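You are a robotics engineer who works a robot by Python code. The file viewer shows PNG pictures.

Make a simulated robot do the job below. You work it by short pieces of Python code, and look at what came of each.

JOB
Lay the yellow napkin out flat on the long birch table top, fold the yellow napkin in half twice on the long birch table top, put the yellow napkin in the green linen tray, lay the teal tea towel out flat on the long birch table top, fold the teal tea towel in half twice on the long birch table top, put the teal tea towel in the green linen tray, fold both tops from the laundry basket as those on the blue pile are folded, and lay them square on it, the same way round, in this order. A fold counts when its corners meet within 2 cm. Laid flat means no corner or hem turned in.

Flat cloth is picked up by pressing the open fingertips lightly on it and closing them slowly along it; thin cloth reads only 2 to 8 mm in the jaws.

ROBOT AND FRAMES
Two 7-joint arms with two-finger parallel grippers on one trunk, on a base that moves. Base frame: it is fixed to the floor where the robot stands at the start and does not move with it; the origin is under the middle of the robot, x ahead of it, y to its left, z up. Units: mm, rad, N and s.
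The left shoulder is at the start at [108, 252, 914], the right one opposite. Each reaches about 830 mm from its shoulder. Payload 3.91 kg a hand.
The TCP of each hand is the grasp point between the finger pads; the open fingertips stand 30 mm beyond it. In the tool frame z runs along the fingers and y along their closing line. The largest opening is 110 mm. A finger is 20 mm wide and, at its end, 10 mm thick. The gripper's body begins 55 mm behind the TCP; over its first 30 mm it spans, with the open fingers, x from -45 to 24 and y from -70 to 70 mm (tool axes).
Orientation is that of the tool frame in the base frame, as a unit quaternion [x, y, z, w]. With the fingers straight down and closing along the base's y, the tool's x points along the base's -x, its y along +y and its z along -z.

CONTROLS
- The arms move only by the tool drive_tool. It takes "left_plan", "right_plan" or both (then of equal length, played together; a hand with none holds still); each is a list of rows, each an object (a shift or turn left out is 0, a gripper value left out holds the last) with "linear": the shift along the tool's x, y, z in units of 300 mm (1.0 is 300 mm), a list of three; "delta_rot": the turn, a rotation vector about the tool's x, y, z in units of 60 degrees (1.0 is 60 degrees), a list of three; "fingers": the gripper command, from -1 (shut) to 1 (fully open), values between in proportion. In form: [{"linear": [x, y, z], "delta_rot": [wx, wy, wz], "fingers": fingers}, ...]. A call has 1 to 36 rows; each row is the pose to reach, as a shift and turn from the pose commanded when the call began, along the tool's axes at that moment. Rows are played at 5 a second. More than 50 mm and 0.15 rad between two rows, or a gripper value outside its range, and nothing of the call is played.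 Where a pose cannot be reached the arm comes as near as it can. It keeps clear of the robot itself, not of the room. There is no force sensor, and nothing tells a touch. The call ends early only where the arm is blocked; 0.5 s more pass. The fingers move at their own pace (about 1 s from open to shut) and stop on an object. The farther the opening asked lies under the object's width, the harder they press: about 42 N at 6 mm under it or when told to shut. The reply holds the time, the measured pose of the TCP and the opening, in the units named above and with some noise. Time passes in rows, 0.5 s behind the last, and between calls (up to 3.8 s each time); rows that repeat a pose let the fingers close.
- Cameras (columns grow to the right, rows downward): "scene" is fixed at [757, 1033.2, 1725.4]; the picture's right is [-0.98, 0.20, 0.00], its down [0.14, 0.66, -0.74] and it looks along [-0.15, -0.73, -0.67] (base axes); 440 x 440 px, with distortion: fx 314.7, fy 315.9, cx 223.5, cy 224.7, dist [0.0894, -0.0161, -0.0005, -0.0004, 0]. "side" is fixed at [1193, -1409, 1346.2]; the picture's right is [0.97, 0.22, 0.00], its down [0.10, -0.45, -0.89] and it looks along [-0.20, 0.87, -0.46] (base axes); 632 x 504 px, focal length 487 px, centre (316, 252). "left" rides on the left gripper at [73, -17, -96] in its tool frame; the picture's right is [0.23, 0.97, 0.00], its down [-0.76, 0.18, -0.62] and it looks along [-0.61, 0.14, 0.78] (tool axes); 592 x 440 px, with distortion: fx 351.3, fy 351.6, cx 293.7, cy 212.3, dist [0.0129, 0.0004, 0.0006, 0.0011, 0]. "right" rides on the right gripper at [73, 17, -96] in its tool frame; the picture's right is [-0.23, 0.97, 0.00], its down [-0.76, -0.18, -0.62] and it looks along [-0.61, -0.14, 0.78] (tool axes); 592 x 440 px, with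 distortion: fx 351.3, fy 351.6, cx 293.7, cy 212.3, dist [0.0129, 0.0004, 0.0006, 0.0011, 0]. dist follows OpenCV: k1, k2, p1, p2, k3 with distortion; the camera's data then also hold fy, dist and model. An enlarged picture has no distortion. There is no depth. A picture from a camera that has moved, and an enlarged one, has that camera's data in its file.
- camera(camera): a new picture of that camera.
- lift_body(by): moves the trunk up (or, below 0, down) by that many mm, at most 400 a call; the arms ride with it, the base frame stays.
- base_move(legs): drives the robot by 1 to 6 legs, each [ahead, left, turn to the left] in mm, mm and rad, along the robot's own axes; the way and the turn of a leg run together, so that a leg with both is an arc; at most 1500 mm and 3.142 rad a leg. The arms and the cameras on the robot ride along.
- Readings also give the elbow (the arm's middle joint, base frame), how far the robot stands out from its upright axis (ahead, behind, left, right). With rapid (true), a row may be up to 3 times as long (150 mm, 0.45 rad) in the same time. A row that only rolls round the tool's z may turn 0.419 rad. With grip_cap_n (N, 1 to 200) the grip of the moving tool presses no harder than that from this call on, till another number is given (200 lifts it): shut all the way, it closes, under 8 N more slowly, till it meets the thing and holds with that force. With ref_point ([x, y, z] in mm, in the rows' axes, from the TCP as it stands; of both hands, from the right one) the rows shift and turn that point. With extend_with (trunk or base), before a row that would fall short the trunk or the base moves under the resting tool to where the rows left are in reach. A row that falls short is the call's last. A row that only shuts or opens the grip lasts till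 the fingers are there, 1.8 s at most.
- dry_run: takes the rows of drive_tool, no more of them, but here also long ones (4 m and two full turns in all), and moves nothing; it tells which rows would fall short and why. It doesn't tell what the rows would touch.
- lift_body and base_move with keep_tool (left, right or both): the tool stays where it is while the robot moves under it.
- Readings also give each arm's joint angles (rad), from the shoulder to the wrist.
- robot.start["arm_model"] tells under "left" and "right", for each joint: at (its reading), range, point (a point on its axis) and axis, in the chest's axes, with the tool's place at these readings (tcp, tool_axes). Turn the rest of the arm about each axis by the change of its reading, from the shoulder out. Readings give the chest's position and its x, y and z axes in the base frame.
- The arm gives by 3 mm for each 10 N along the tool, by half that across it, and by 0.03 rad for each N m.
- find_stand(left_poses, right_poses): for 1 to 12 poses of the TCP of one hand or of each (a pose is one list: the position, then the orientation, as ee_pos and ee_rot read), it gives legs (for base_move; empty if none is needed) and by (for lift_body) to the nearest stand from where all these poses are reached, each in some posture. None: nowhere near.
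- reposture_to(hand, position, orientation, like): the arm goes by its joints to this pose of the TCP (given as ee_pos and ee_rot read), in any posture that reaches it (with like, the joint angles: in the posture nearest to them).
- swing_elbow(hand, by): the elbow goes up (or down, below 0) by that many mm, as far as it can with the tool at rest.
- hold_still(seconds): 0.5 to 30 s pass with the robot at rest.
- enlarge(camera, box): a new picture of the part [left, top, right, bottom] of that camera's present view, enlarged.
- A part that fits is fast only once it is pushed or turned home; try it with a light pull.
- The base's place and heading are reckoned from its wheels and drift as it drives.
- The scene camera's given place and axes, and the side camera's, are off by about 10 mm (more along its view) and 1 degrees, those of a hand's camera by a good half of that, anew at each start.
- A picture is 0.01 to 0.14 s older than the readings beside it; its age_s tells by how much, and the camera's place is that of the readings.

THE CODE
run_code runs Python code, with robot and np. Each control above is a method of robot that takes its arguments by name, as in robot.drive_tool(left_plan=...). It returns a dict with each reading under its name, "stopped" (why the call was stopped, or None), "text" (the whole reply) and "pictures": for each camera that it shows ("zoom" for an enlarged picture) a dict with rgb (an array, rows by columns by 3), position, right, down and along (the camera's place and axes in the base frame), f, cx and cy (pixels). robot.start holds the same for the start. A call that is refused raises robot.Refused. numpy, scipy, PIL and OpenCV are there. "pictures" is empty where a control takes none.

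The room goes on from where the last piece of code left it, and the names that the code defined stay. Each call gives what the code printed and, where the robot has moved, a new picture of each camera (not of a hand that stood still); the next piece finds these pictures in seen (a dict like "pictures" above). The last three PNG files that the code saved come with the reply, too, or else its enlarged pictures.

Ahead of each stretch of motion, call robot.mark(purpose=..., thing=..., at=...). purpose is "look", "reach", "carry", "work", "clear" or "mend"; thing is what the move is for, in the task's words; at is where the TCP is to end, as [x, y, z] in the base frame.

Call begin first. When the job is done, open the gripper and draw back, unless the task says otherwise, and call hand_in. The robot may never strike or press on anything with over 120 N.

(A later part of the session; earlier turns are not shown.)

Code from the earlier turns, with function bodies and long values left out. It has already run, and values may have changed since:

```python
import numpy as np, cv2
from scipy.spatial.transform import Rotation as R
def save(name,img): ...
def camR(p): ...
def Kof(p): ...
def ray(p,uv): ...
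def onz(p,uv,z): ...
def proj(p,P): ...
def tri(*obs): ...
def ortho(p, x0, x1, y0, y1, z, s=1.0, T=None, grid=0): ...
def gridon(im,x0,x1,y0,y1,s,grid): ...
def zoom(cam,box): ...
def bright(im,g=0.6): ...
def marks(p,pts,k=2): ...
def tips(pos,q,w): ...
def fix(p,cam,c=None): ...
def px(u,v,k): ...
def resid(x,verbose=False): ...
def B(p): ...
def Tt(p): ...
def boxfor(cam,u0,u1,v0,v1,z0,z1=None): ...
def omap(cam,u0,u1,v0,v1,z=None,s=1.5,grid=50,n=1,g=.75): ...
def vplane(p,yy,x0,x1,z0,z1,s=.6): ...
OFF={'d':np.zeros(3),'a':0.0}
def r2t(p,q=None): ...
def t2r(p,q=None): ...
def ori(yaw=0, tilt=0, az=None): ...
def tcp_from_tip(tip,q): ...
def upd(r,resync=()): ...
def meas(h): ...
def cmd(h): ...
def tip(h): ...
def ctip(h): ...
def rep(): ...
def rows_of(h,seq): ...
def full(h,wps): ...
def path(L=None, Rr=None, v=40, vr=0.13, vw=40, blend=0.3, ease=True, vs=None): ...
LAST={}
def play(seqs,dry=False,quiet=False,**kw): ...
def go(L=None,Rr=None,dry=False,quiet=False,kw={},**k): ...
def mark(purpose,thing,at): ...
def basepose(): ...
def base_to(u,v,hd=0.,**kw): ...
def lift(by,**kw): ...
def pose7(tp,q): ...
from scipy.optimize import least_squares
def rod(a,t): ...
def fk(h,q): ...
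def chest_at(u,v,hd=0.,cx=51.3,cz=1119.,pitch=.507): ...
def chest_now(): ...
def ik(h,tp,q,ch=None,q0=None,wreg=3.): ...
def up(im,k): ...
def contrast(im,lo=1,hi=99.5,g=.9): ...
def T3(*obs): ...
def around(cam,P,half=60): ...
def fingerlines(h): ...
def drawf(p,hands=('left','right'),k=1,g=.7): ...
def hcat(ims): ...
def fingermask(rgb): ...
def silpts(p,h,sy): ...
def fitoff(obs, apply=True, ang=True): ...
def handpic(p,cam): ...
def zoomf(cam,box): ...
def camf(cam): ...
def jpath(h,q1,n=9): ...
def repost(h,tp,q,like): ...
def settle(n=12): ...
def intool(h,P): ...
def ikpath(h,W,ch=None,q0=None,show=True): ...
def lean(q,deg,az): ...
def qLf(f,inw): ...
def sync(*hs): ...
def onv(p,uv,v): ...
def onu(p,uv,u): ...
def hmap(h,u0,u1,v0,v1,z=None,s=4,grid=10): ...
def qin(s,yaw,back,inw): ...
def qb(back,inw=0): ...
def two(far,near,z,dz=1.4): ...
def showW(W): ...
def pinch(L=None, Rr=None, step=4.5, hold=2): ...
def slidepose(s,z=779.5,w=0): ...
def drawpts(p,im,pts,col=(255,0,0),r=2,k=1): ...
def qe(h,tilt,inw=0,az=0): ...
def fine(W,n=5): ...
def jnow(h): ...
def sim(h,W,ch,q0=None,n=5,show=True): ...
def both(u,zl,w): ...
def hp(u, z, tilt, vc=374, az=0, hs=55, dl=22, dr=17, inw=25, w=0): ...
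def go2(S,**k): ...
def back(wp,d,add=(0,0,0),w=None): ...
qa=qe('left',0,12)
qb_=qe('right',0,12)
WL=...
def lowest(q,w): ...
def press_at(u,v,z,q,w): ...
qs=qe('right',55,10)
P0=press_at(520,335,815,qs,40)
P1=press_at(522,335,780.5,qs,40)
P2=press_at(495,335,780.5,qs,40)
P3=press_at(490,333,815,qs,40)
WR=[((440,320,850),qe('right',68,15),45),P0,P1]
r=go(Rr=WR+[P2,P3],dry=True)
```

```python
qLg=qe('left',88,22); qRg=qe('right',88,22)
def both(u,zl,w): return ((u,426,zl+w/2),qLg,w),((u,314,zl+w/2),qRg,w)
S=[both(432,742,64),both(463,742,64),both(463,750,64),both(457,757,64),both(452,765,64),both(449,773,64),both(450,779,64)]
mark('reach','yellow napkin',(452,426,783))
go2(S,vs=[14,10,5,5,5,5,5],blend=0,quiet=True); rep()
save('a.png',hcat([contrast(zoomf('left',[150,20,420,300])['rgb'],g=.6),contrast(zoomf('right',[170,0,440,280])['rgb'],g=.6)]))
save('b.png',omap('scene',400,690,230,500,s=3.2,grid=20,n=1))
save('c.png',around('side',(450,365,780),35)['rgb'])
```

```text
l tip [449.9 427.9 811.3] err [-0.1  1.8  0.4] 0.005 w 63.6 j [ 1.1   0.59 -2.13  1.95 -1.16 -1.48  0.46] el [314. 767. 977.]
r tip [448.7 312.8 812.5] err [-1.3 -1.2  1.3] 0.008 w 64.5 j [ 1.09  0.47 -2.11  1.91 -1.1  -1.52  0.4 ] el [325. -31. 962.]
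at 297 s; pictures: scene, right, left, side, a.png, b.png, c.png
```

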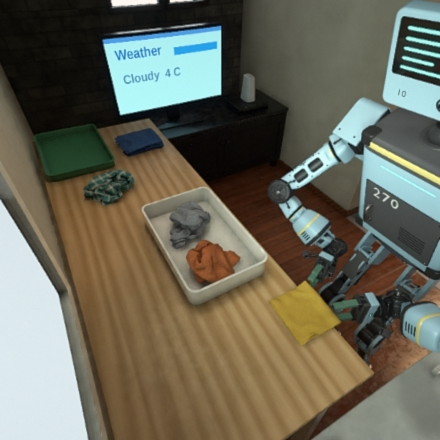

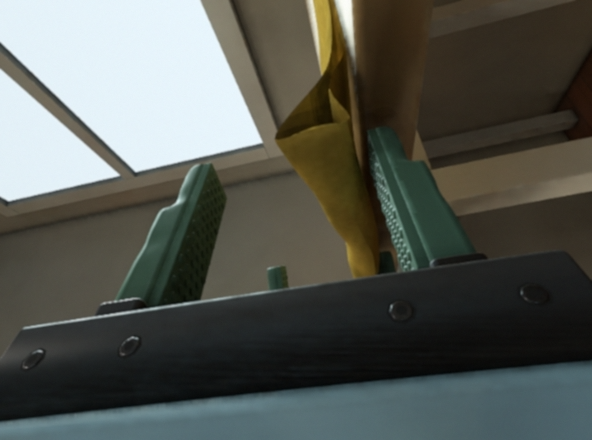

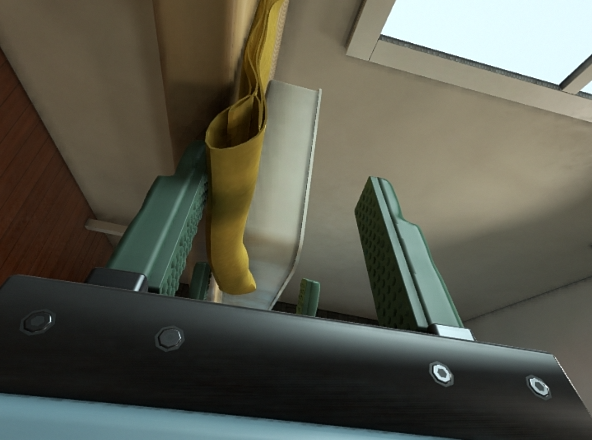

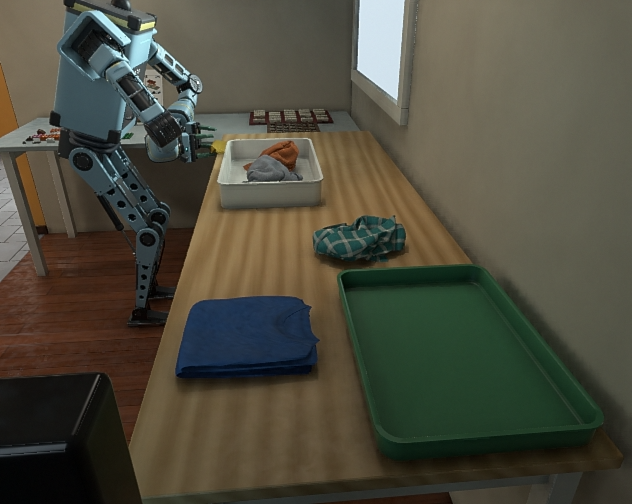

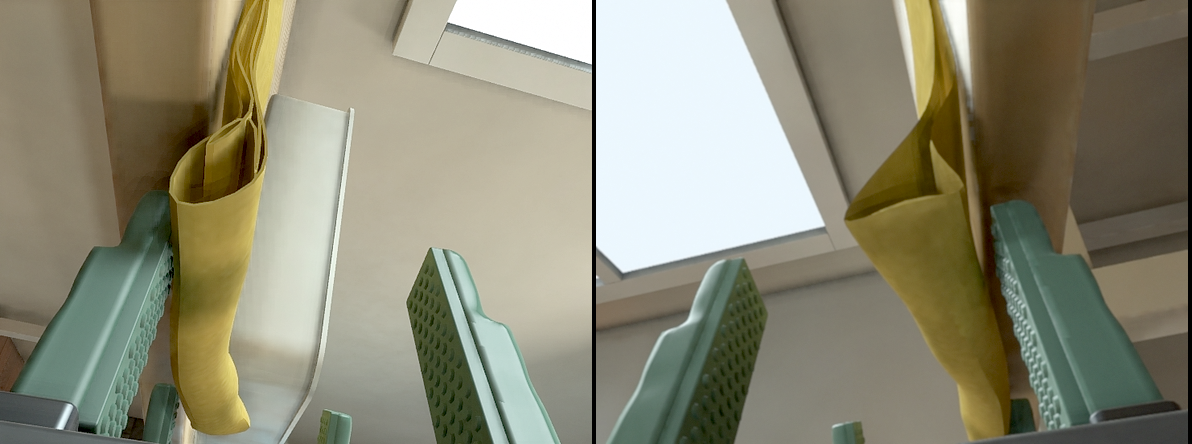

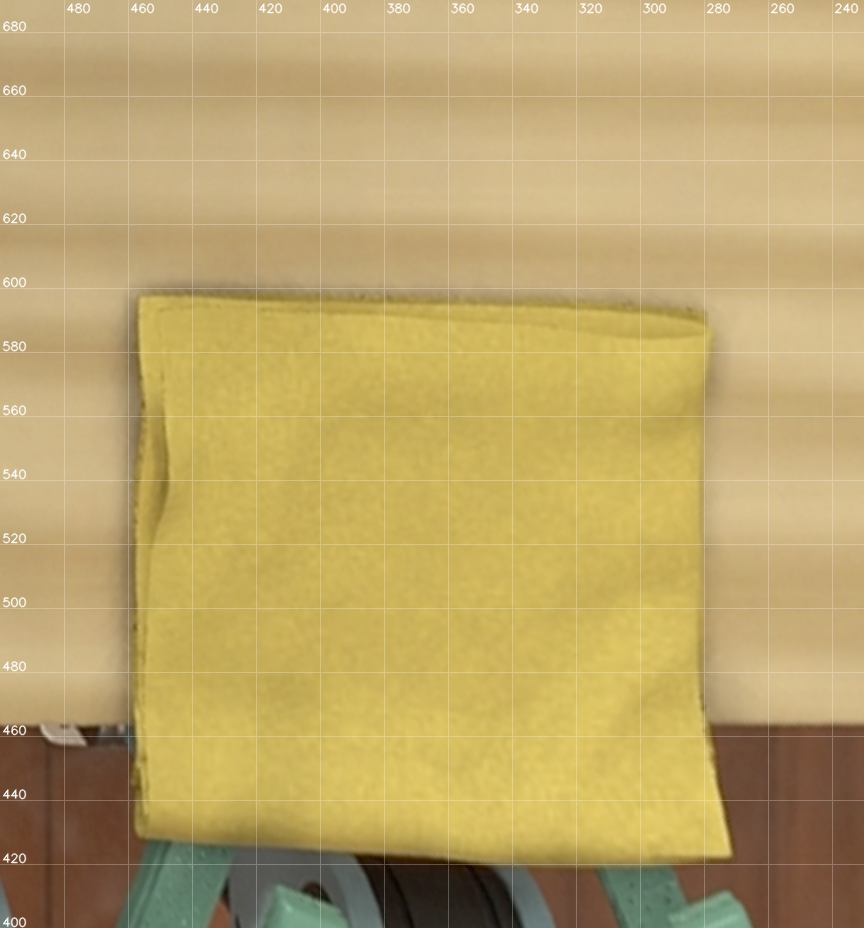

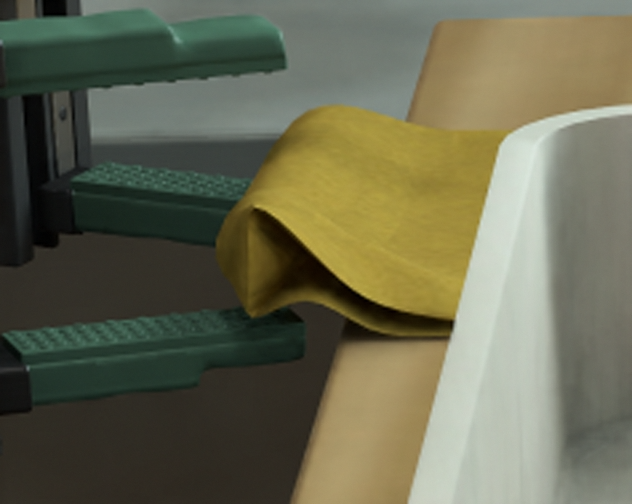

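```python
WL=[((453,426,800),qLg,40),((454,426,787),qLg,8),((454,426,786),qLg,0),((454,426,786),qLg,0)]
WR=[((451,316,800),qRg,40),((451,316,787),qRg,8),((451,316,786),qRg,0),((451,316,786),qRg,0)]
go(L=WL[:3],Rr=WR[:3],vw=9,blend=0,ease=False,quiet=True); rep()
save('a.png',hcat([contrast(zoomf('left',[150,20,420,300])['rgb'],g=.6),contrast(zoomf('right',[170,0,440,280])['rgb'],g=.6)]))
save('b.png',omap('scene',400,690,230,500,s=3.2,grid=20,n=1))
```

```text
l tip [455.1 428.2 786.3] err [1.  2.1 0.4] 0.006 w 3.3 j [ 1.08  0.56 -2.14  1.85 -1.17 -1.47  0.52] el [310. 756. 967.]
r tip [452.  316.8 787.2] err [1.  0.7 1. ] 0.007 w 2.8 j [ 1.06  0.43 -2.13  1.8  -1.11 -1.52  0.47] el [324. -20. 951.]
at 299 s; pictures: scene, right, left, side, a.png, b.png
```

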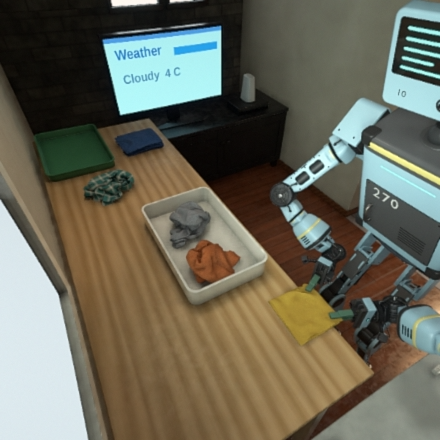

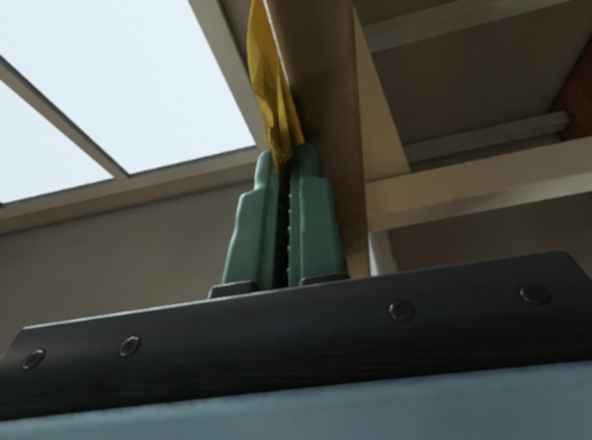

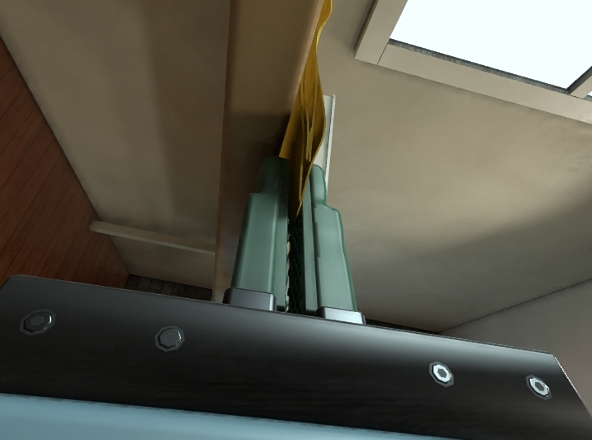

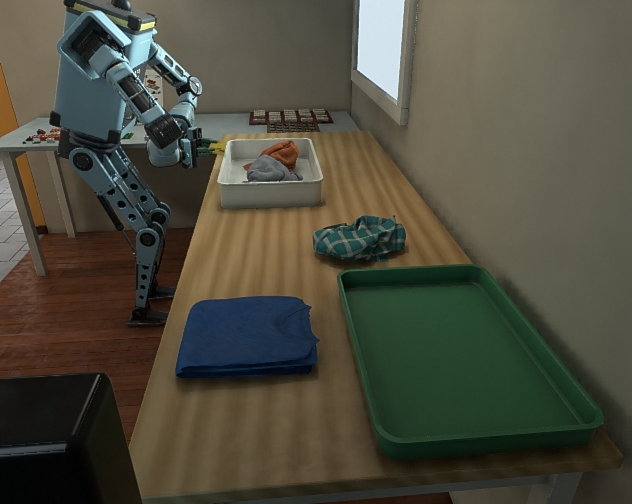

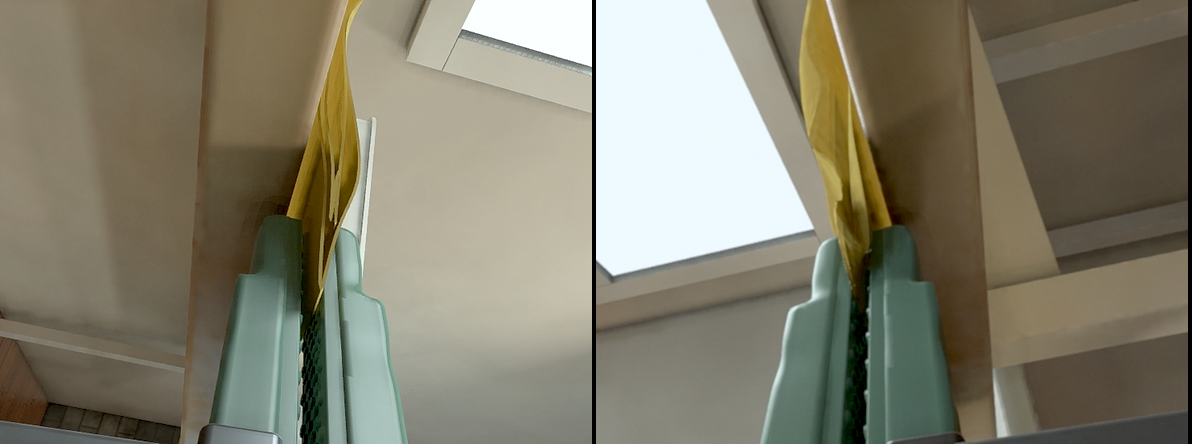

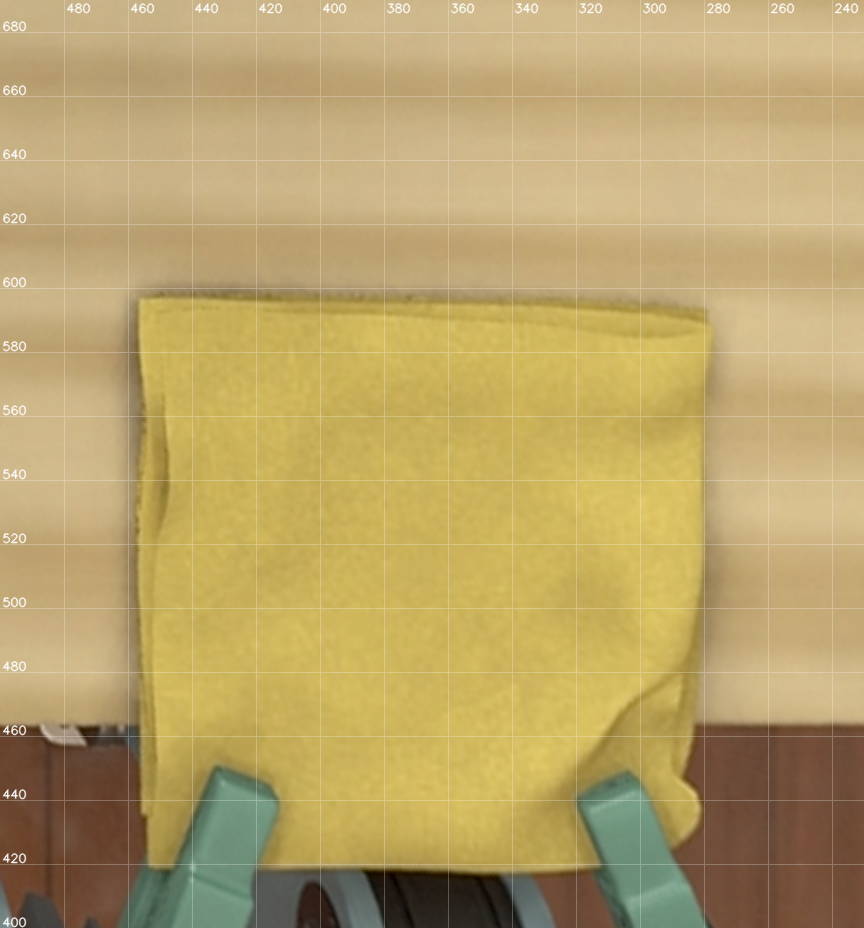

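```python
def nk(u,z,tilt,vc=371,az=0,w=0): return hp(u,z,tilt,vc=vc,az=az,hs=55,dl=33,dr=30,inw=22,w=w)
S=[nk(432,835,68),nk(462,925,45),nk(500,1020,32),nk(520,1095,30)]
r=go2(S,dry=True,v=25); print(r['text'][:300])
if 'every row' in r['text']:
    mark('carry','yellow napkin',(890,-1095,800))
    go2(S,v=26,quiet=True); rep()
    save('a.png',hcat([bright(around('scene',(540,371,1000),50)['rgb'],.7),bright(around('side',(540,371,1000),50)['rgb'],.7)]))
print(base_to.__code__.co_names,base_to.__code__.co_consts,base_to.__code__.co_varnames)
```

```text
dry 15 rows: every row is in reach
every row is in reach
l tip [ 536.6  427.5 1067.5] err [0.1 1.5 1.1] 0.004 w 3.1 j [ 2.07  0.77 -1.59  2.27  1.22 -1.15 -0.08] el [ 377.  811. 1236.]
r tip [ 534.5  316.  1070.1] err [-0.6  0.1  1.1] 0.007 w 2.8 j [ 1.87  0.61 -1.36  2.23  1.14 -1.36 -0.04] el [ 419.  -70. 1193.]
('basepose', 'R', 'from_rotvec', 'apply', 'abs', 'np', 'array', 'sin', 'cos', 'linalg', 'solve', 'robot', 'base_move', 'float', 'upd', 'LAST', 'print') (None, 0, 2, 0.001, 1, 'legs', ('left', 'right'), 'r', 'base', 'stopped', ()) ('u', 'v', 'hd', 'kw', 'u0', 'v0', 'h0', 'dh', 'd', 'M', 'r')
at 304 s; pictures: scene, right, left, side, a.png
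```

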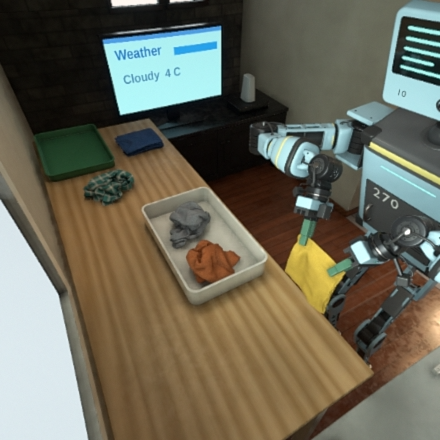

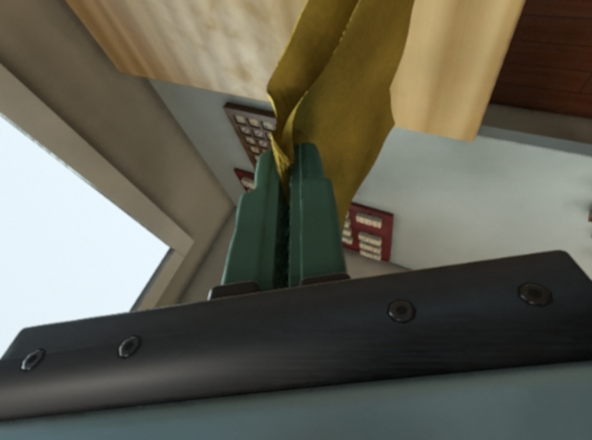

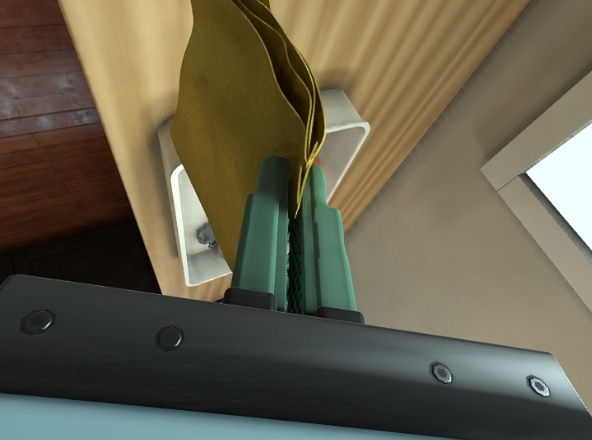

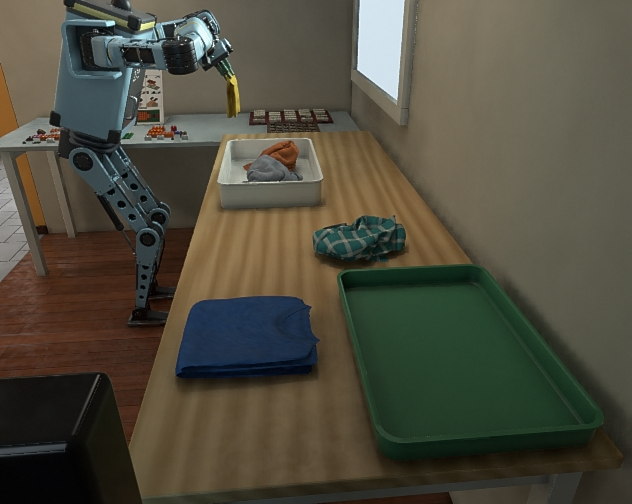

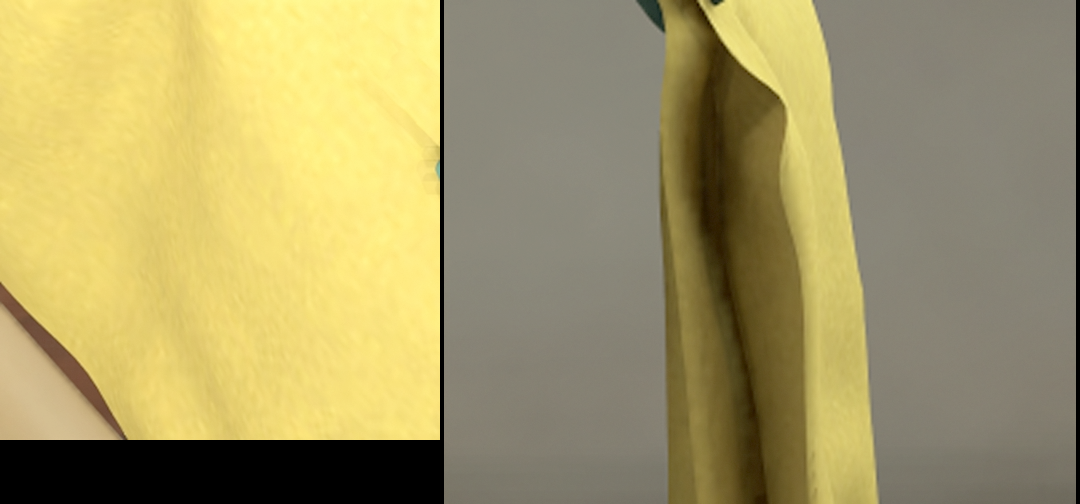

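```python
mark('carry','yellow napkin',(890,-1095,800))
base_to(295,-895,-0.2); rep()
obs=[(around('side',tip(h),80),h,(-1,1)) for h in ('right',)]+[(around('scene',tip(h),80),h,(-1,1)) for h in ('left','right')]
save('a.png',hcat([drawf(o[0]) for o in obs]))
```

```text
base (array([ 288.31911567, -885.40955233]), np.float64(-0.1887069819137521)) None
l tip [ 747.3 -900.1 1067. ] err [0. 0. 0.] 0.000 w 3.1 j [ 2.07  0.77 -1.59  2.27  1.22 -1.15 -0.07] el [ 671. -488. 1238.]
r tip [  723.4 -1006.2  1069.9] err [0. 0. 0.] 0.000 w 2.8 j [ 1.87  0.61 -1.36  2.23  1.14 -1.36 -0.04] el [  536. -1361.  1194.]
at 315 s; pictures: scene, right, left, side, a.png
```

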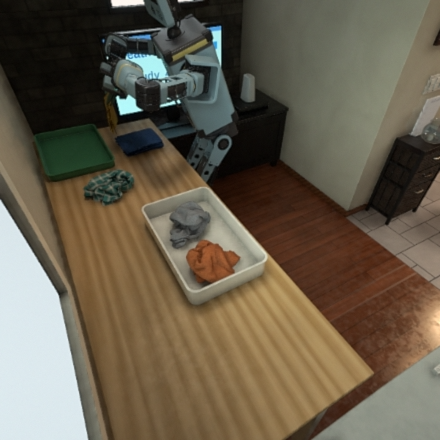

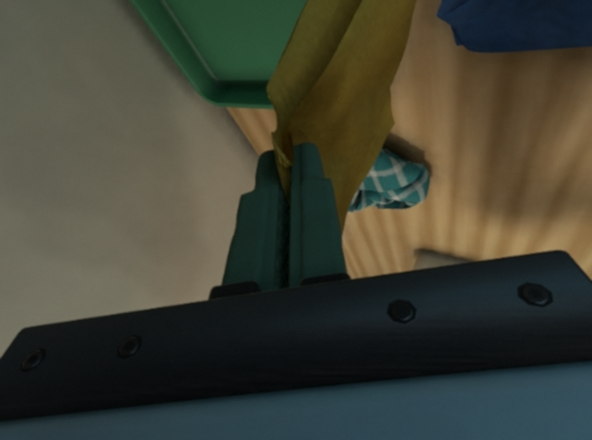

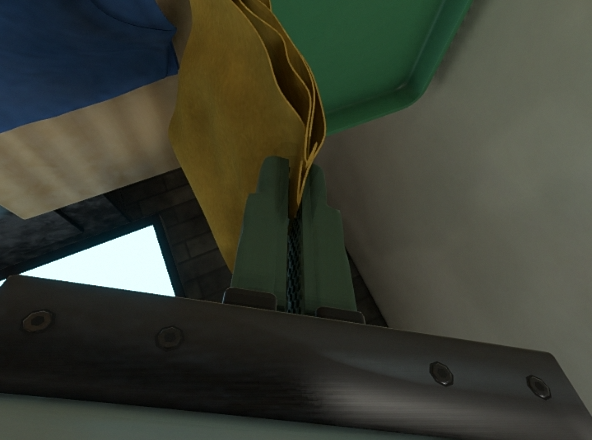

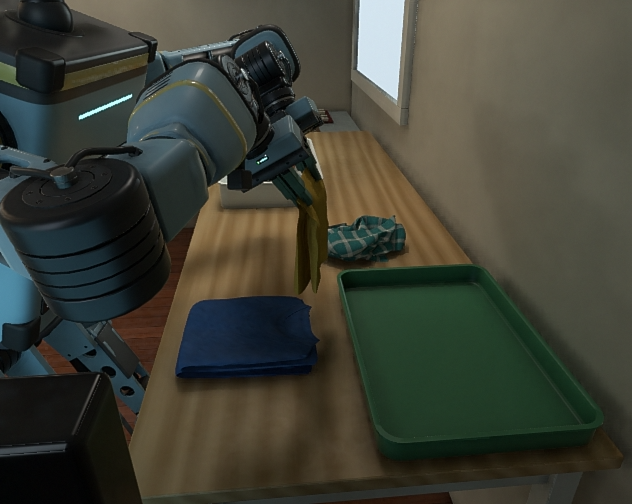

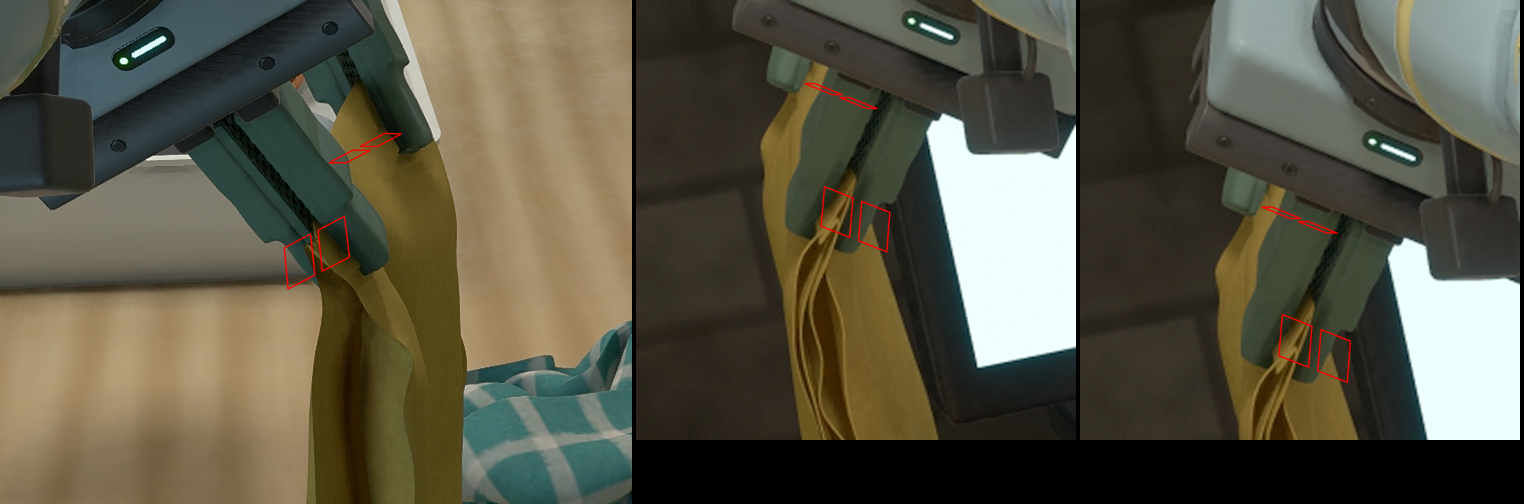

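```python
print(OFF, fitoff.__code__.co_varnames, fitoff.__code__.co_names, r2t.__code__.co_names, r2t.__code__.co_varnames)
import copy
OFF0=copy.deepcopy(OFF)
try:
    print(fitoff([obs[0],obs[1]],apply=False,ang=False))
except Exception as e: print(e)
m0=fingermask(obs[0][0]['rgb']) if True else None
m1=fingermask(obs[1][0]['rgb'])
save('a.png',hcat([np.dstack([m0*255]*3).astype(np.uint8),np.dstack([m1*255]*3).astype(np.uint8)]))
```

```text
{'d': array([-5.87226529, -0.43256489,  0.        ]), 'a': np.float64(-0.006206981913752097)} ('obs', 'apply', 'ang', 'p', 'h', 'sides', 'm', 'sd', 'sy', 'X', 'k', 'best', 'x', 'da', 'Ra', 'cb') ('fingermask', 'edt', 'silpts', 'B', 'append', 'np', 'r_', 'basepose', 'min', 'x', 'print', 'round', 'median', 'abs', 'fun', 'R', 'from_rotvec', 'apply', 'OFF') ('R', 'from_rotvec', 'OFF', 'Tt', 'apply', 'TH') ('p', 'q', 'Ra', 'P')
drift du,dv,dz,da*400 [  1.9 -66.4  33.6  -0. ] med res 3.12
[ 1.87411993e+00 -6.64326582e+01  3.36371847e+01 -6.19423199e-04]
at 315 s; pictures: a.png
```

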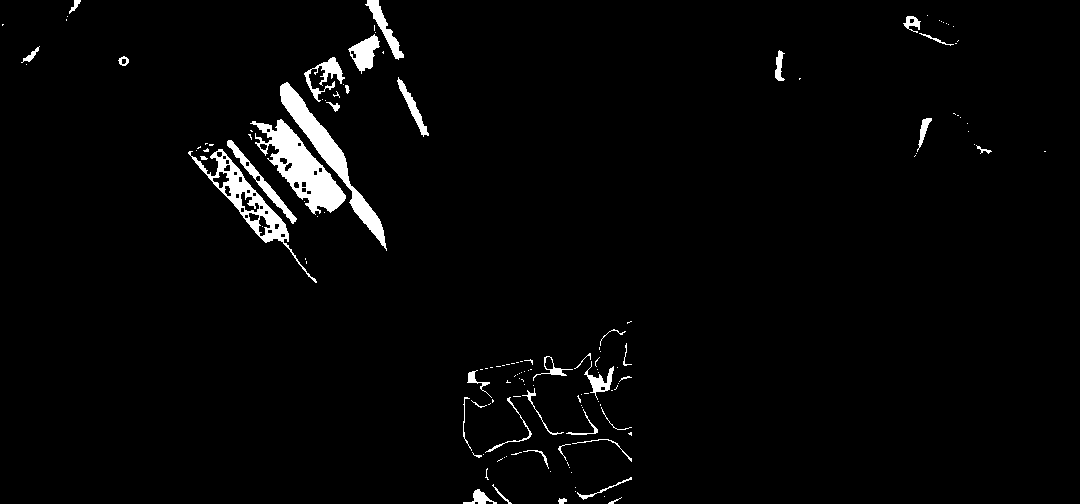

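```python
print(meas('left'))
SCREW={}
def toolpose(h):
    m=meas(h); return np.array(tip(h)),m[1]
def on_tool_x(h,p,uv,x=24.):
    t,q=toolpose(h)
    a=onu(p,uv,t[0]+100); b=onu(p,uv,t[0]-100)
    A=q.inv().apply(a-t); Bb=q.inv().apply(b-t); s=(x-A[0])/(Bb[0]-A[0]); return A+s*(Bb-A)
pl=camf('left'); pr=camf('right')
for h,p,uvs in (('left',pl,[(37.5,320.5),(170,337.5),(441.5,373.5),(539,385.5)]),('right',pr,[(33,358),(129.5,346),(401.5,310.5),(534.5,294)])):
    SCREW[h]=[on_tool_x(h,p,uv) for uv in uvs]; print(h,np.round(SCREW[h],1))
def tproj(p,P): return np.array(proj(p,B(np.array(P,float)))).ravel()[:2]
def drawscrews(p,hands=('left','right'),g=.6,k=1):
    im=bright(p['rgb'],g).copy()
    if k!=1: im=cv2.resize(im,None,fx=k,fy=k,interpolation=cv2.INTER_CUBIC)
    for h in hands:
        t,q=toolpose(h)
        for i,s in enumerate(SCREW[h]):
            uv=(tproj(p,t+q.apply(s))+.5)*k-.5
            cv2.circle(im,(int(round(uv[0])),int(round(uv[1]))),2,(255,0,0),-1); cv2.putText(im,h[0]+str(i),(int(uv[0])+4,int(uv[1])-4),0,.4,(255,255,0),1)
    return im
def aroundplate(cam,h,half=60):
    t,q=toolpose(h); return around(cam,t+q.apply([24,0,-80]),half)
za=aroundplate('side','right',70); zb=aroundplate('scene','left',25)
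save('a.png',hcat([drawscrews(za),drawscrews(zb)]))
```

```text
(array([ 735.81230852, -886.37513471, 1091.1       ]), Rotation.from_matrix(array([[ 0.36836396,  0.84657692,  0.38420765],
                            [ 0.872822  , -0.1726096 , -0.45649499],
                            [-0.32014019,  0.50350119, -0.80249412]])))
left [[ 24.  -45.7 -91.5]
 [ 24.  -24.  -91.7]
 [ 24.   28.5 -91.8]
 [ 24.   50.4 -91.6]]
right [[ 24.  -45.5 -90.6]
 [ 24.  -24.7 -91. ]
 [ 24.   25.3 -91.3]
 [ 24.   45.7 -91.4]]
at 315 s; pictures: a.png
```

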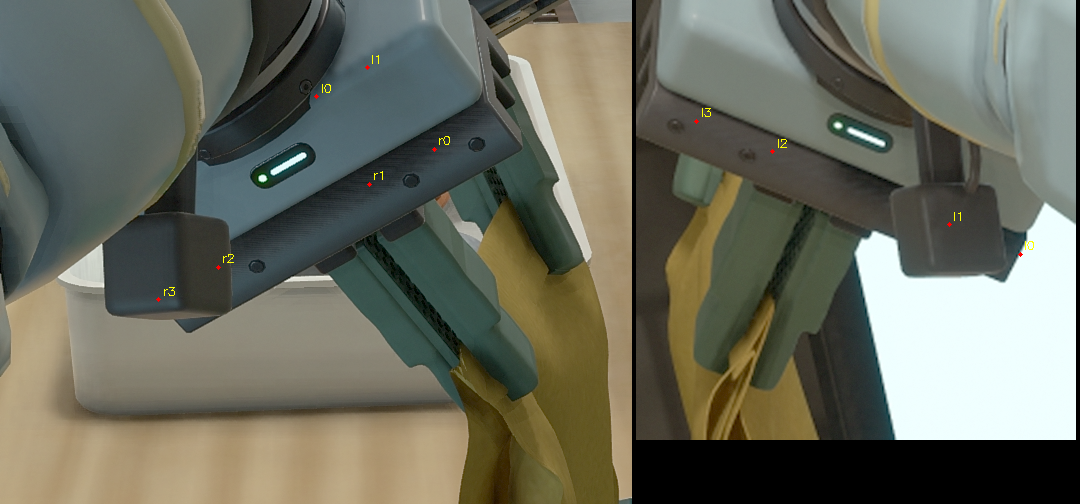

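```python
for h in SCREW: SCREW[h]=[np.array([24,y,-91.3]) for y in (-46.6,-25.6,25.6,46.6)]
def fitman(obs,apply=True,wa=1.0):
    # obs: (pic,hand,toolpoint,uv); solves odometry offset (du,dv,da about the base)
    d0=OFF['d'].copy(); a0=OFF['a']
    bp=np.r_[basepose()[0],0.]
    base=[(o[0],toolpose(o[1]),np.array(o[2],float),np.array(o[3],float)) for o in obs]
    def f(x):
        Ra=R.from_rotvec([0,0,x[2]/400]); out=[]
        for p,(t,q),s,uv in base:
            P=Ra.apply(t+q.apply(s)-bp)+bp+[x[0],x[1],x[3]]
            sc=np.linalg.norm(B(P)-np.array(p['position']))/p['f']
            out+=list((tproj(p,P)-uv)*sc)
        return np.r_[out,x[2]*0.3*wa,x[3]*1.0]
    s=least_squares(f,np.zeros(4)); x=s.x; print('du,dv,da*400,dz',np.round(x,1),'res',np.round(s.fun,1))
    if apply:
        t0=np.array(tip('left')); Ra=R.from_rotvec([0,0,x[2]/400]); want=Ra.apply(t0-bp)+bp+[x[0],x[1],0]
        OFF['a']=a0+x[2]/400
        for it in range(3):
            J=[]; cur=np.array(tip('left'))
            for k in range(2):
                OFF['d'][k]+=1; J.append((np.array(tip('left'))-cur)[:2]); OFF['d'][k]-=1
            OFF['d'][:2]+=np.linalg.solve(np.array(J).T,(want-cur)[:2])
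        print(OFF,basepose())
    return x
S_=SCREW['right']
fitman([(za,'right',S_[0],(476,144)),(za,'right',S_[1],(411,180)),(za,'right',S_[2],(257,266)),(zb,'left',S_[3],(676-636,126)),(zb,'left',S_[2],(747-636,155))])
rep()
za=aroundplate('side','right',70); zb=aroundplate('scene','left',25)
save('a.png',hcat([drawscrews(za),drawscrews(zb)]))
save('b.png',hcat([drawf(around('side',tip('right'),80)),drawf(around('scene',tip('left'),25))]))
```

```text
du,dv,da*400,dz [ 9.5 -6.   3.   0.9] res [ 0.1 -0.  -0.1  0.1 -0.5  0.2 -0.5  0.2  0.1  0.4  0.9  0.9]
{'d': array([-0.55411515, -7.37365224,  0.        ]), 'a': np.float64(0.0012026784111358133)} (array([ 297.77570519, -891.45809401]), np.float64(-0.1812973215888642))
l tip [ 756.9 -902.7 1067. ] err [0. 0. 0.] 0.000 w 3.1 j [ 2.07  0.77 -1.59  2.27  1.22 -1.15 -0.07] el [ 677. -492. 1238.]
r tip [  733.7 -1009.   1069.9] err [0. 0. 0.] 0.000 w 2.8 j [ 1.87  0.61 -1.36  2.23  1.14 -1.36 -0.04] el [  549. -1365.  1194.]
at 315 s; pictures: a.png, b.png
```

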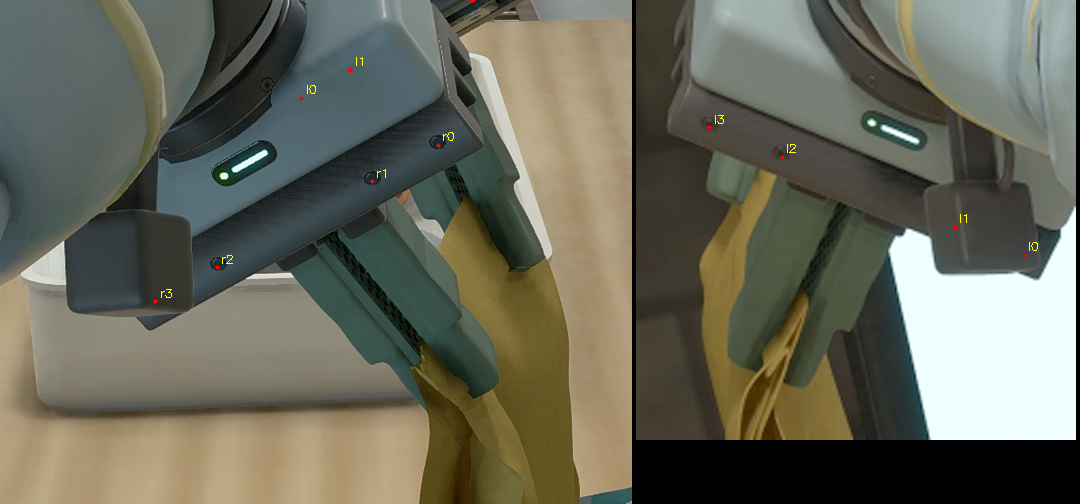

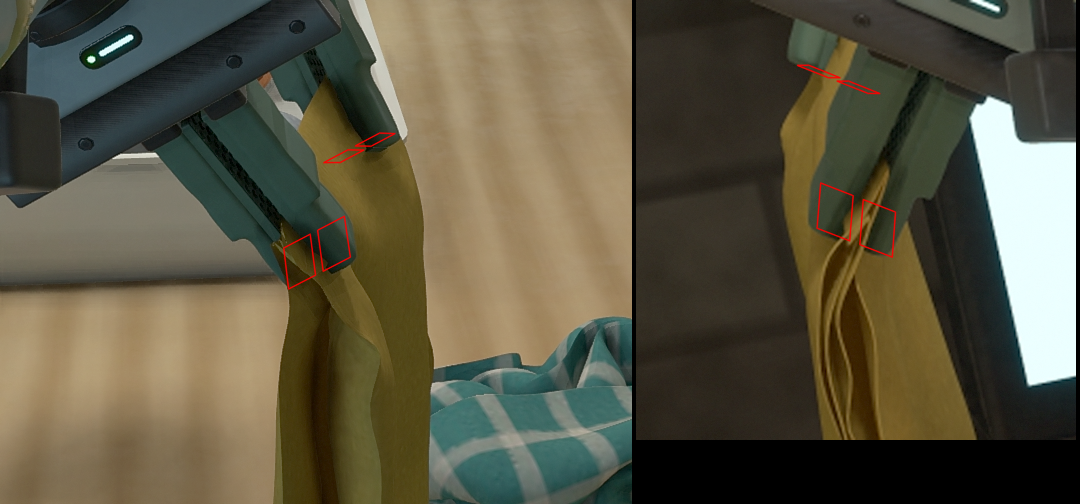

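```python
def handpts(h,wp,w=None):
    t,q,ww=wp; ww=ww if w is None else w; s=-1 if h=='left' else 1
    def box(x0,x1,y0,y1,z0,z1,n=7):
        g=np.stack(np.meshgrid(np.linspace(x0,x1,n),np.linspace(y0,y1,n),np.linspace(z0,z1,n)),-1).reshape(-1,3); return g
    P=[box(-10,10,ww/2,ww/2+10,-25,0,3),box(-10,10,-ww/2-10,-ww/2,-25,0,3),box(-10,10,ww/2,ww/2+16,-85,-25,4),box(-10,10,-ww/2-16,-ww/2,-85,-25,4),
       box(-45,24,-70,70,-115,-85,9),box(-30,26,-66,66,-135,-115,7),box(55,100,17*s-20,17*s+20,-160,-108,4),box(-50,50,-50,50,-270,-135,5)]
    return np.array(t,float)+q.apply(np.vstack(P))
def ground(P):
    u,v=P[:,0],P[:,1]; z=np.where((u>463)&(v>-1281)&(v<616),780.3,0.)
    def rect(u0,u1,v0,v1): return (u>u0)&(u<u1)&(v>v0)&(v<v1)
    z=np.where(rect(808,1143,-1270,-795),826,z); z=np.where(rect(826,1128,-1252,-814),785,z)
    z=np.where(rect(500,760,-1068,-867),PILEZ,z)
    z=np.where(rect(517,843,-331,186),866,z); z=np.where(rect(545,815,-300,158),786,z)
    z=np.where(u>1135,2000,z)
    return z
PILEZ=812
def clear(h,wp,skip=54):
    P=handpts(h,wp); d=P[:,2]-ground(P); i=np.argmin(d[skip:])+skip; return round(float(d[:skip].min()),1),round(float(d[i]),1),np.round(P[i])
vc=-1148
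S=[nk(870,1070,34,vc=-1060,az=-8),nk(1000,1000,42,vc=vc,az=-3),nk(1018,962,44,vc=vc),nk(960,915,38,vc=vc),nk(905,860,30,vc=vc),nk(875,828,27,vc=vc)]
for s in S: print(np.round(s[0][0]),clear('left',s[0]),clear('right',s[1]))
r=go2(S,dry=True,v=25); print(r['text'][:500])
for i,h in enumerate(('left','right')): sim(h,[(tip(h),meas(h)[1])]+[s[i][:2] for s in S],chest_now())
```

```text
[  896. -1008.  1043.] (248.9, 245.2, array([ 822., -943., 1071.])) (251.4, 265.3, array([  817., -1243.,  1091.]))
[ 1025. -1094.   975.] (181.0, 194.2, array([ 1001., -1074.,   979.])) (183.2, 156.8, array([  916., -1253.,   983.]))
[ 1041. -1093.   938.] (143.6, 154.9, array([  942., -1039.,   940.])) (145.8, 116.0, array([  940., -1257.,   942.]))
[  980. -1093.   889.] (94.9, 109.5, array([  956., -1074.,   894.])) (97.3, 77.3, array([  880., -1257.,   903.]))
[  922. -1093.   831.] (38.2, 30.9, array([  826., -1039.,   857.])) (40.8, 33.5, array([  824., -1257.,   859.]))
[  890. -1093.   799.] (5.7, 11.0, array([  812., -1039.,   837.])) (8.4, 13.6, array([  810., -1257.,   840.]))
dry 26 rows: every row is in reach
every row is in reach
l [ 757. -903. 1067.] [ 2.07  0.77 -1.58  2.27  1.22 -1.15 -0.07] 0.0 [ 679. -494. 1239.]
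l [  896. -1008.  1043.] [ 1.99  0.4  -1.64  1.64  1.16 -1.   -0.26] 0.0 [ 718. -612. 1222.]
l [ 1025. -1094.   975.] [ 1.83 -0.08 -1.69  0.72  1.17 -0.71 -0.56] 0.0 [ 700. -767. 1168.]
l [ 1041. -1093.   938.] [ 1.76 -0.18 -1.71  0.51  1.13 -0.62 -0.58] 0.0 [ 684. -797. 1143.]
l [  980. -1093.   889.] [ 1.71 -0.05 -1.74  0.86  0.97 -0.72 -0.28] 0.0 [ 697. -757. 1128.]
l [  922. -1093.   831.] [ 1.65 -0.02 -1.77  0.99  0.98 -0.76 -0.18] 0.0 [ 695. -745. 1105.]
l [  890. -1093.   799.] [ 1.6  -0.01 -1.8   1.03  0.95 -0.76 -0.11] 0.0 [ 690. -742. 1089.]
r [  734. -1009.  1070.] [ 1.87  0.62 -1.36  2.24  1.14 -1.36 -0.04] 0.0 [  549. -1367.  1193.]
r [  879. -1117.  1045.] [ 1.82  0.71 -1.39  1.73  1.26 -1.05 -0.66] 0.0 [  528. -1388.  1177.]
r [ 1017. -1204.   978.] [ 1.73  0.48 -1.42  0.93  1.65 -0.75 -1.52] 0.0 [  573. -1329.  1148.]
r [ 1039. -1203.   940.] [ 1.69  0.34 -1.42  0.63  1.87 -0.71 -1.87] 0.0 [  592. -1288.  1131.]
r [  978. -1203.   891.] [ 1.61  0.53 -1.46  0.99  1.7  -0.69 -1.6 ] 0.0 [  555. -1340.  1112.]
r [  920. -1203.   834.] [ 1.54  0.61 -1.5   1.14  1.64 -0.72 -1.48] 0.0 [  531. -1362.  1095.]
r [  889. -1203.   801.] [ 1.49  0.65 -1.52  1.2   1.61 -0.71 -1.43] 0.0 [  517. -1371.  1085.]
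at 315 s; pictures: scene, side
```

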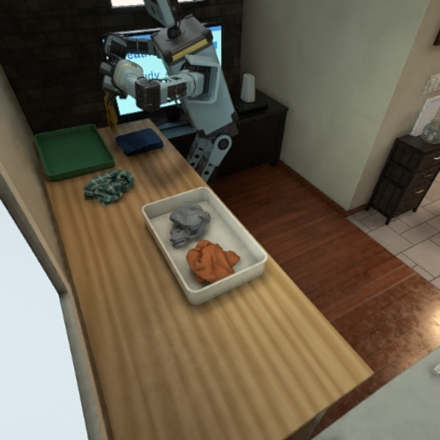

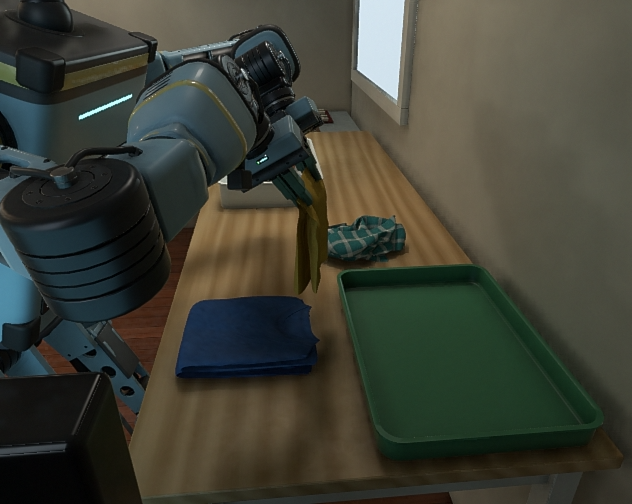

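```python
mark('carry','yellow napkin',S[-1][0][0])
go2(S[:3],v=26,quiet=True); rep()
a=bright(zoomf('side',[380,180,620,440])['rgb'],.7)
go2(S[3:5],v=16,quiet=True); rep()
b=bright(zoomf('side',[340,220,580,460])['rgb'],.7)
save('a.png',hcat([a,b]))
save('b.png',hcat([bright(camf('left')['rgb'],.6),bright(camf('right')['rgb'],.6)]))
```

```text
l tip [ 1042.  -1094.9   936.8] err [ 1.  -1.9 -1.5] 0.006 w 3.1 j [ 1.73 -0.19 -1.63  0.47  1.08 -0.63 -0.62] el [ 679. -804. 1140.]
r tip [ 1038.9 -1205.9   940.2] err [ 0.1 -2.8 -0.2] 0.003 w 2.8 j [ 1.62  0.32 -1.17  0.62  1.64 -0.79 -1.87] el [  593. -1284.  1119.]
l tip [  920.5 -1093.7   832.2] err [-1.  -0.7  0.8] 0.003 w 3.1 j [ 1.64 -0.01 -1.75  0.99  0.96 -0.77 -0.19] el [ 694. -744. 1103.]
r tip [  919.1 -1203.5   834.2] err [-1.  -0.5  0.1] 0.005 w 2.8 j [ 1.45  0.6  -1.32  1.14  1.51 -0.8  -1.47] el [  525. -1361.  1074.]
at 322 s; pictures: scene, right, left, side, a.png, b.png
```

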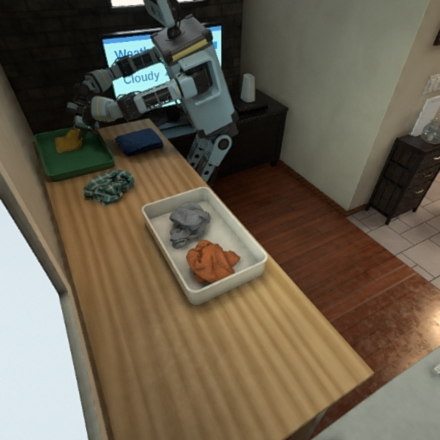

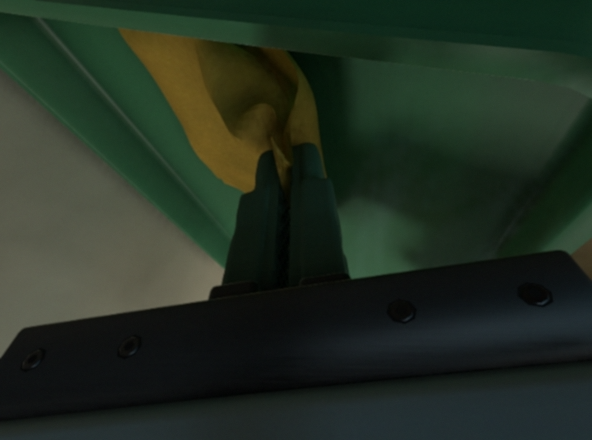

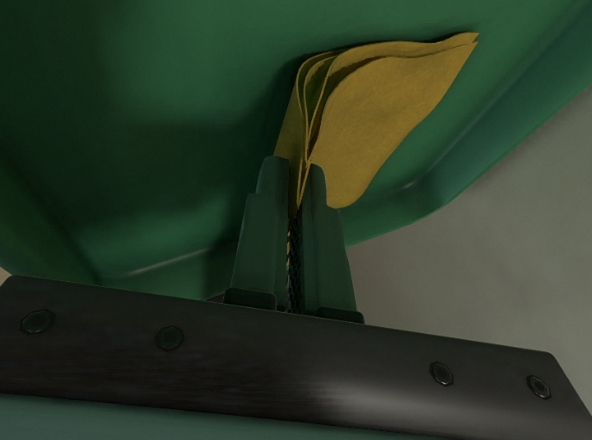

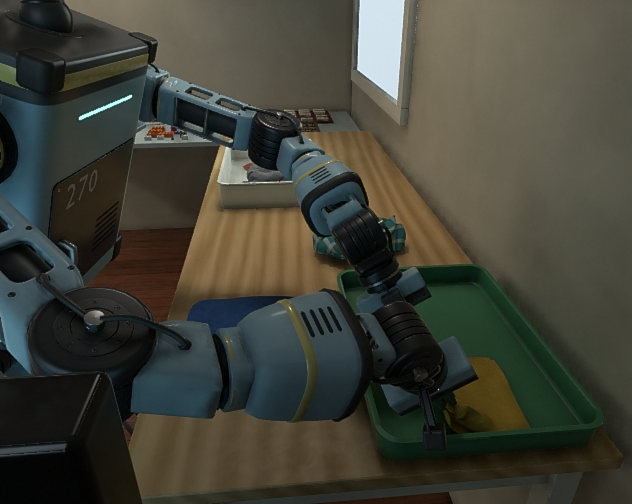

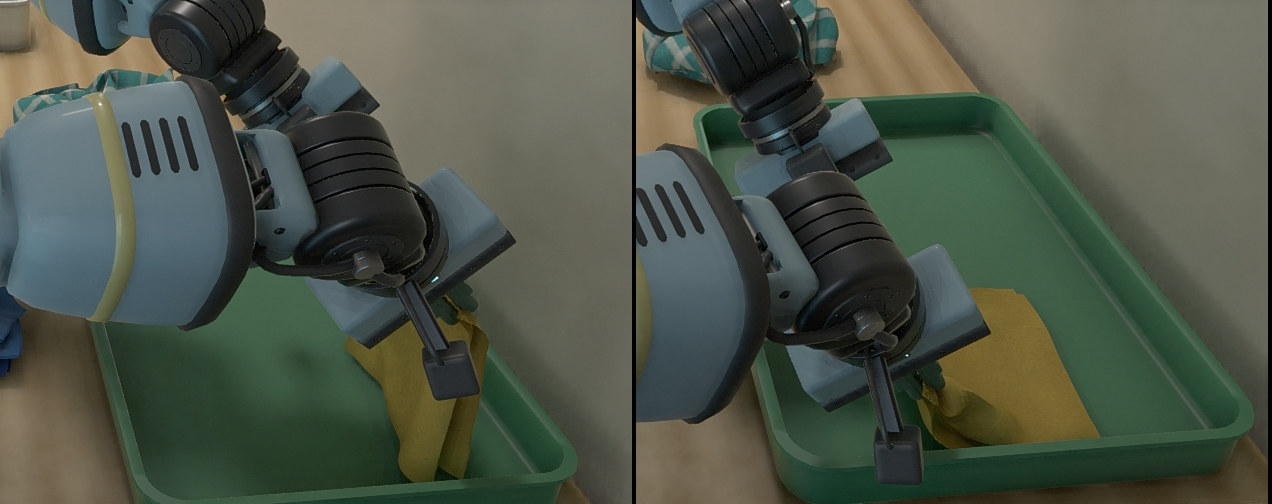

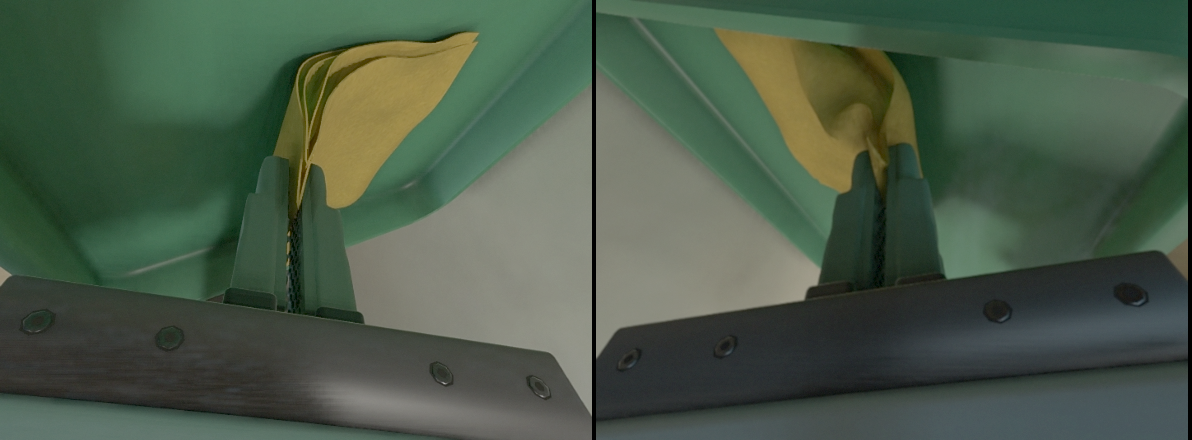

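```python
e0=nk(872,829,30,vc=vc); e1=nk(872,830,30,vc=vc,w=16)
e2=tuple(back(x,38,(-5,0,0)) for x in e1)
e3=((np.array([800,-1010,900.]),qe('left',20,15),20),(np.array([770,-1170,910.]),qe('right',20,15),20))
for s in (e0,e1,e2,e3): print(clear('left',s[0]),clear('right',s[1]))
r=go2([e0,e1,e2,e3],dry=True); print(r['text'][:300])
if 'every row' in r['text']:
    go2([e0],v=12,quiet=True); rep()
    mark('clear','yellow napkin',e3[0][0])
    go2([e1,e2,e3],vs=[10,10,28],vw=8,blend=0.1,quiet=True); rep()
    save('a.png',bright(zoomf('side',[380,300,580,460])['rgb'],.6))
    save('b.png',hcat([omap('side',820,1100,-1270,-1030,z=788,s=3,grid=20),omap('scene',820,1100,-1270,-1030,z=788,s=3,grid=20)]))
    save('c.png',hcat([bright(camf('left')['rgb'],.6),bright(camf('right')['rgb'],.6)]))
```

```text
(7.2, 8.6, array([  808., -1039.,   835.])) (9.8, 20.0, array([  822., -1257.,   846.]))
(4.2, 9.6, array([  808., -1039.,   836.])) (6.8, 21.0, array([  822., -1257.,   847.]))
(34.7, 29.0, array([  825., -1059.,   855.])) (37.3, 29.4, array([  825., -1243.,   855.]))
(75.0, 101.3, array([ 812., -994.,  927.])) (120.4, 141.1, array([  738., -1186.,   921.]))
dry 7 rows: every row is in reach
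every row is in reach
l tip [  888.8 -1091.8   800.5] err [0.2 1.2 0.1] 0.004 w 3.1 j [ 1.58  0.   -1.78  1.07  0.83 -0.77 -0.05] el [ 688. -739. 1083.]
r tip [  886.6 -1203.3   805.1] err [-0.6 -0.3  2. ] 0.006 w 2.8 j [ 1.4   0.67 -1.37  1.25  1.48 -0.72 -1.41] el [  500. -1377.  1065.]
l tip [  800.6 -1008.8   898.8] err [ 0.6  1.1 -1.2] 0.007 w 20.1 j [ 1.78  0.28 -1.7   1.71  1.03 -1.19  0.12] el [ 716. -649. 1150.]
r tip [  769.2 -1172.6   908.9] err [-0.8 -2.7 -1.1] 0.004 w 20.1 j [ 1.57  0.91 -1.4   1.9   1.28 -1.11 -0.8 ] el [  462. -1431.  1131.]
at 326 s; pictures: scene, right, left, side, a.png, b.png, c.png
```

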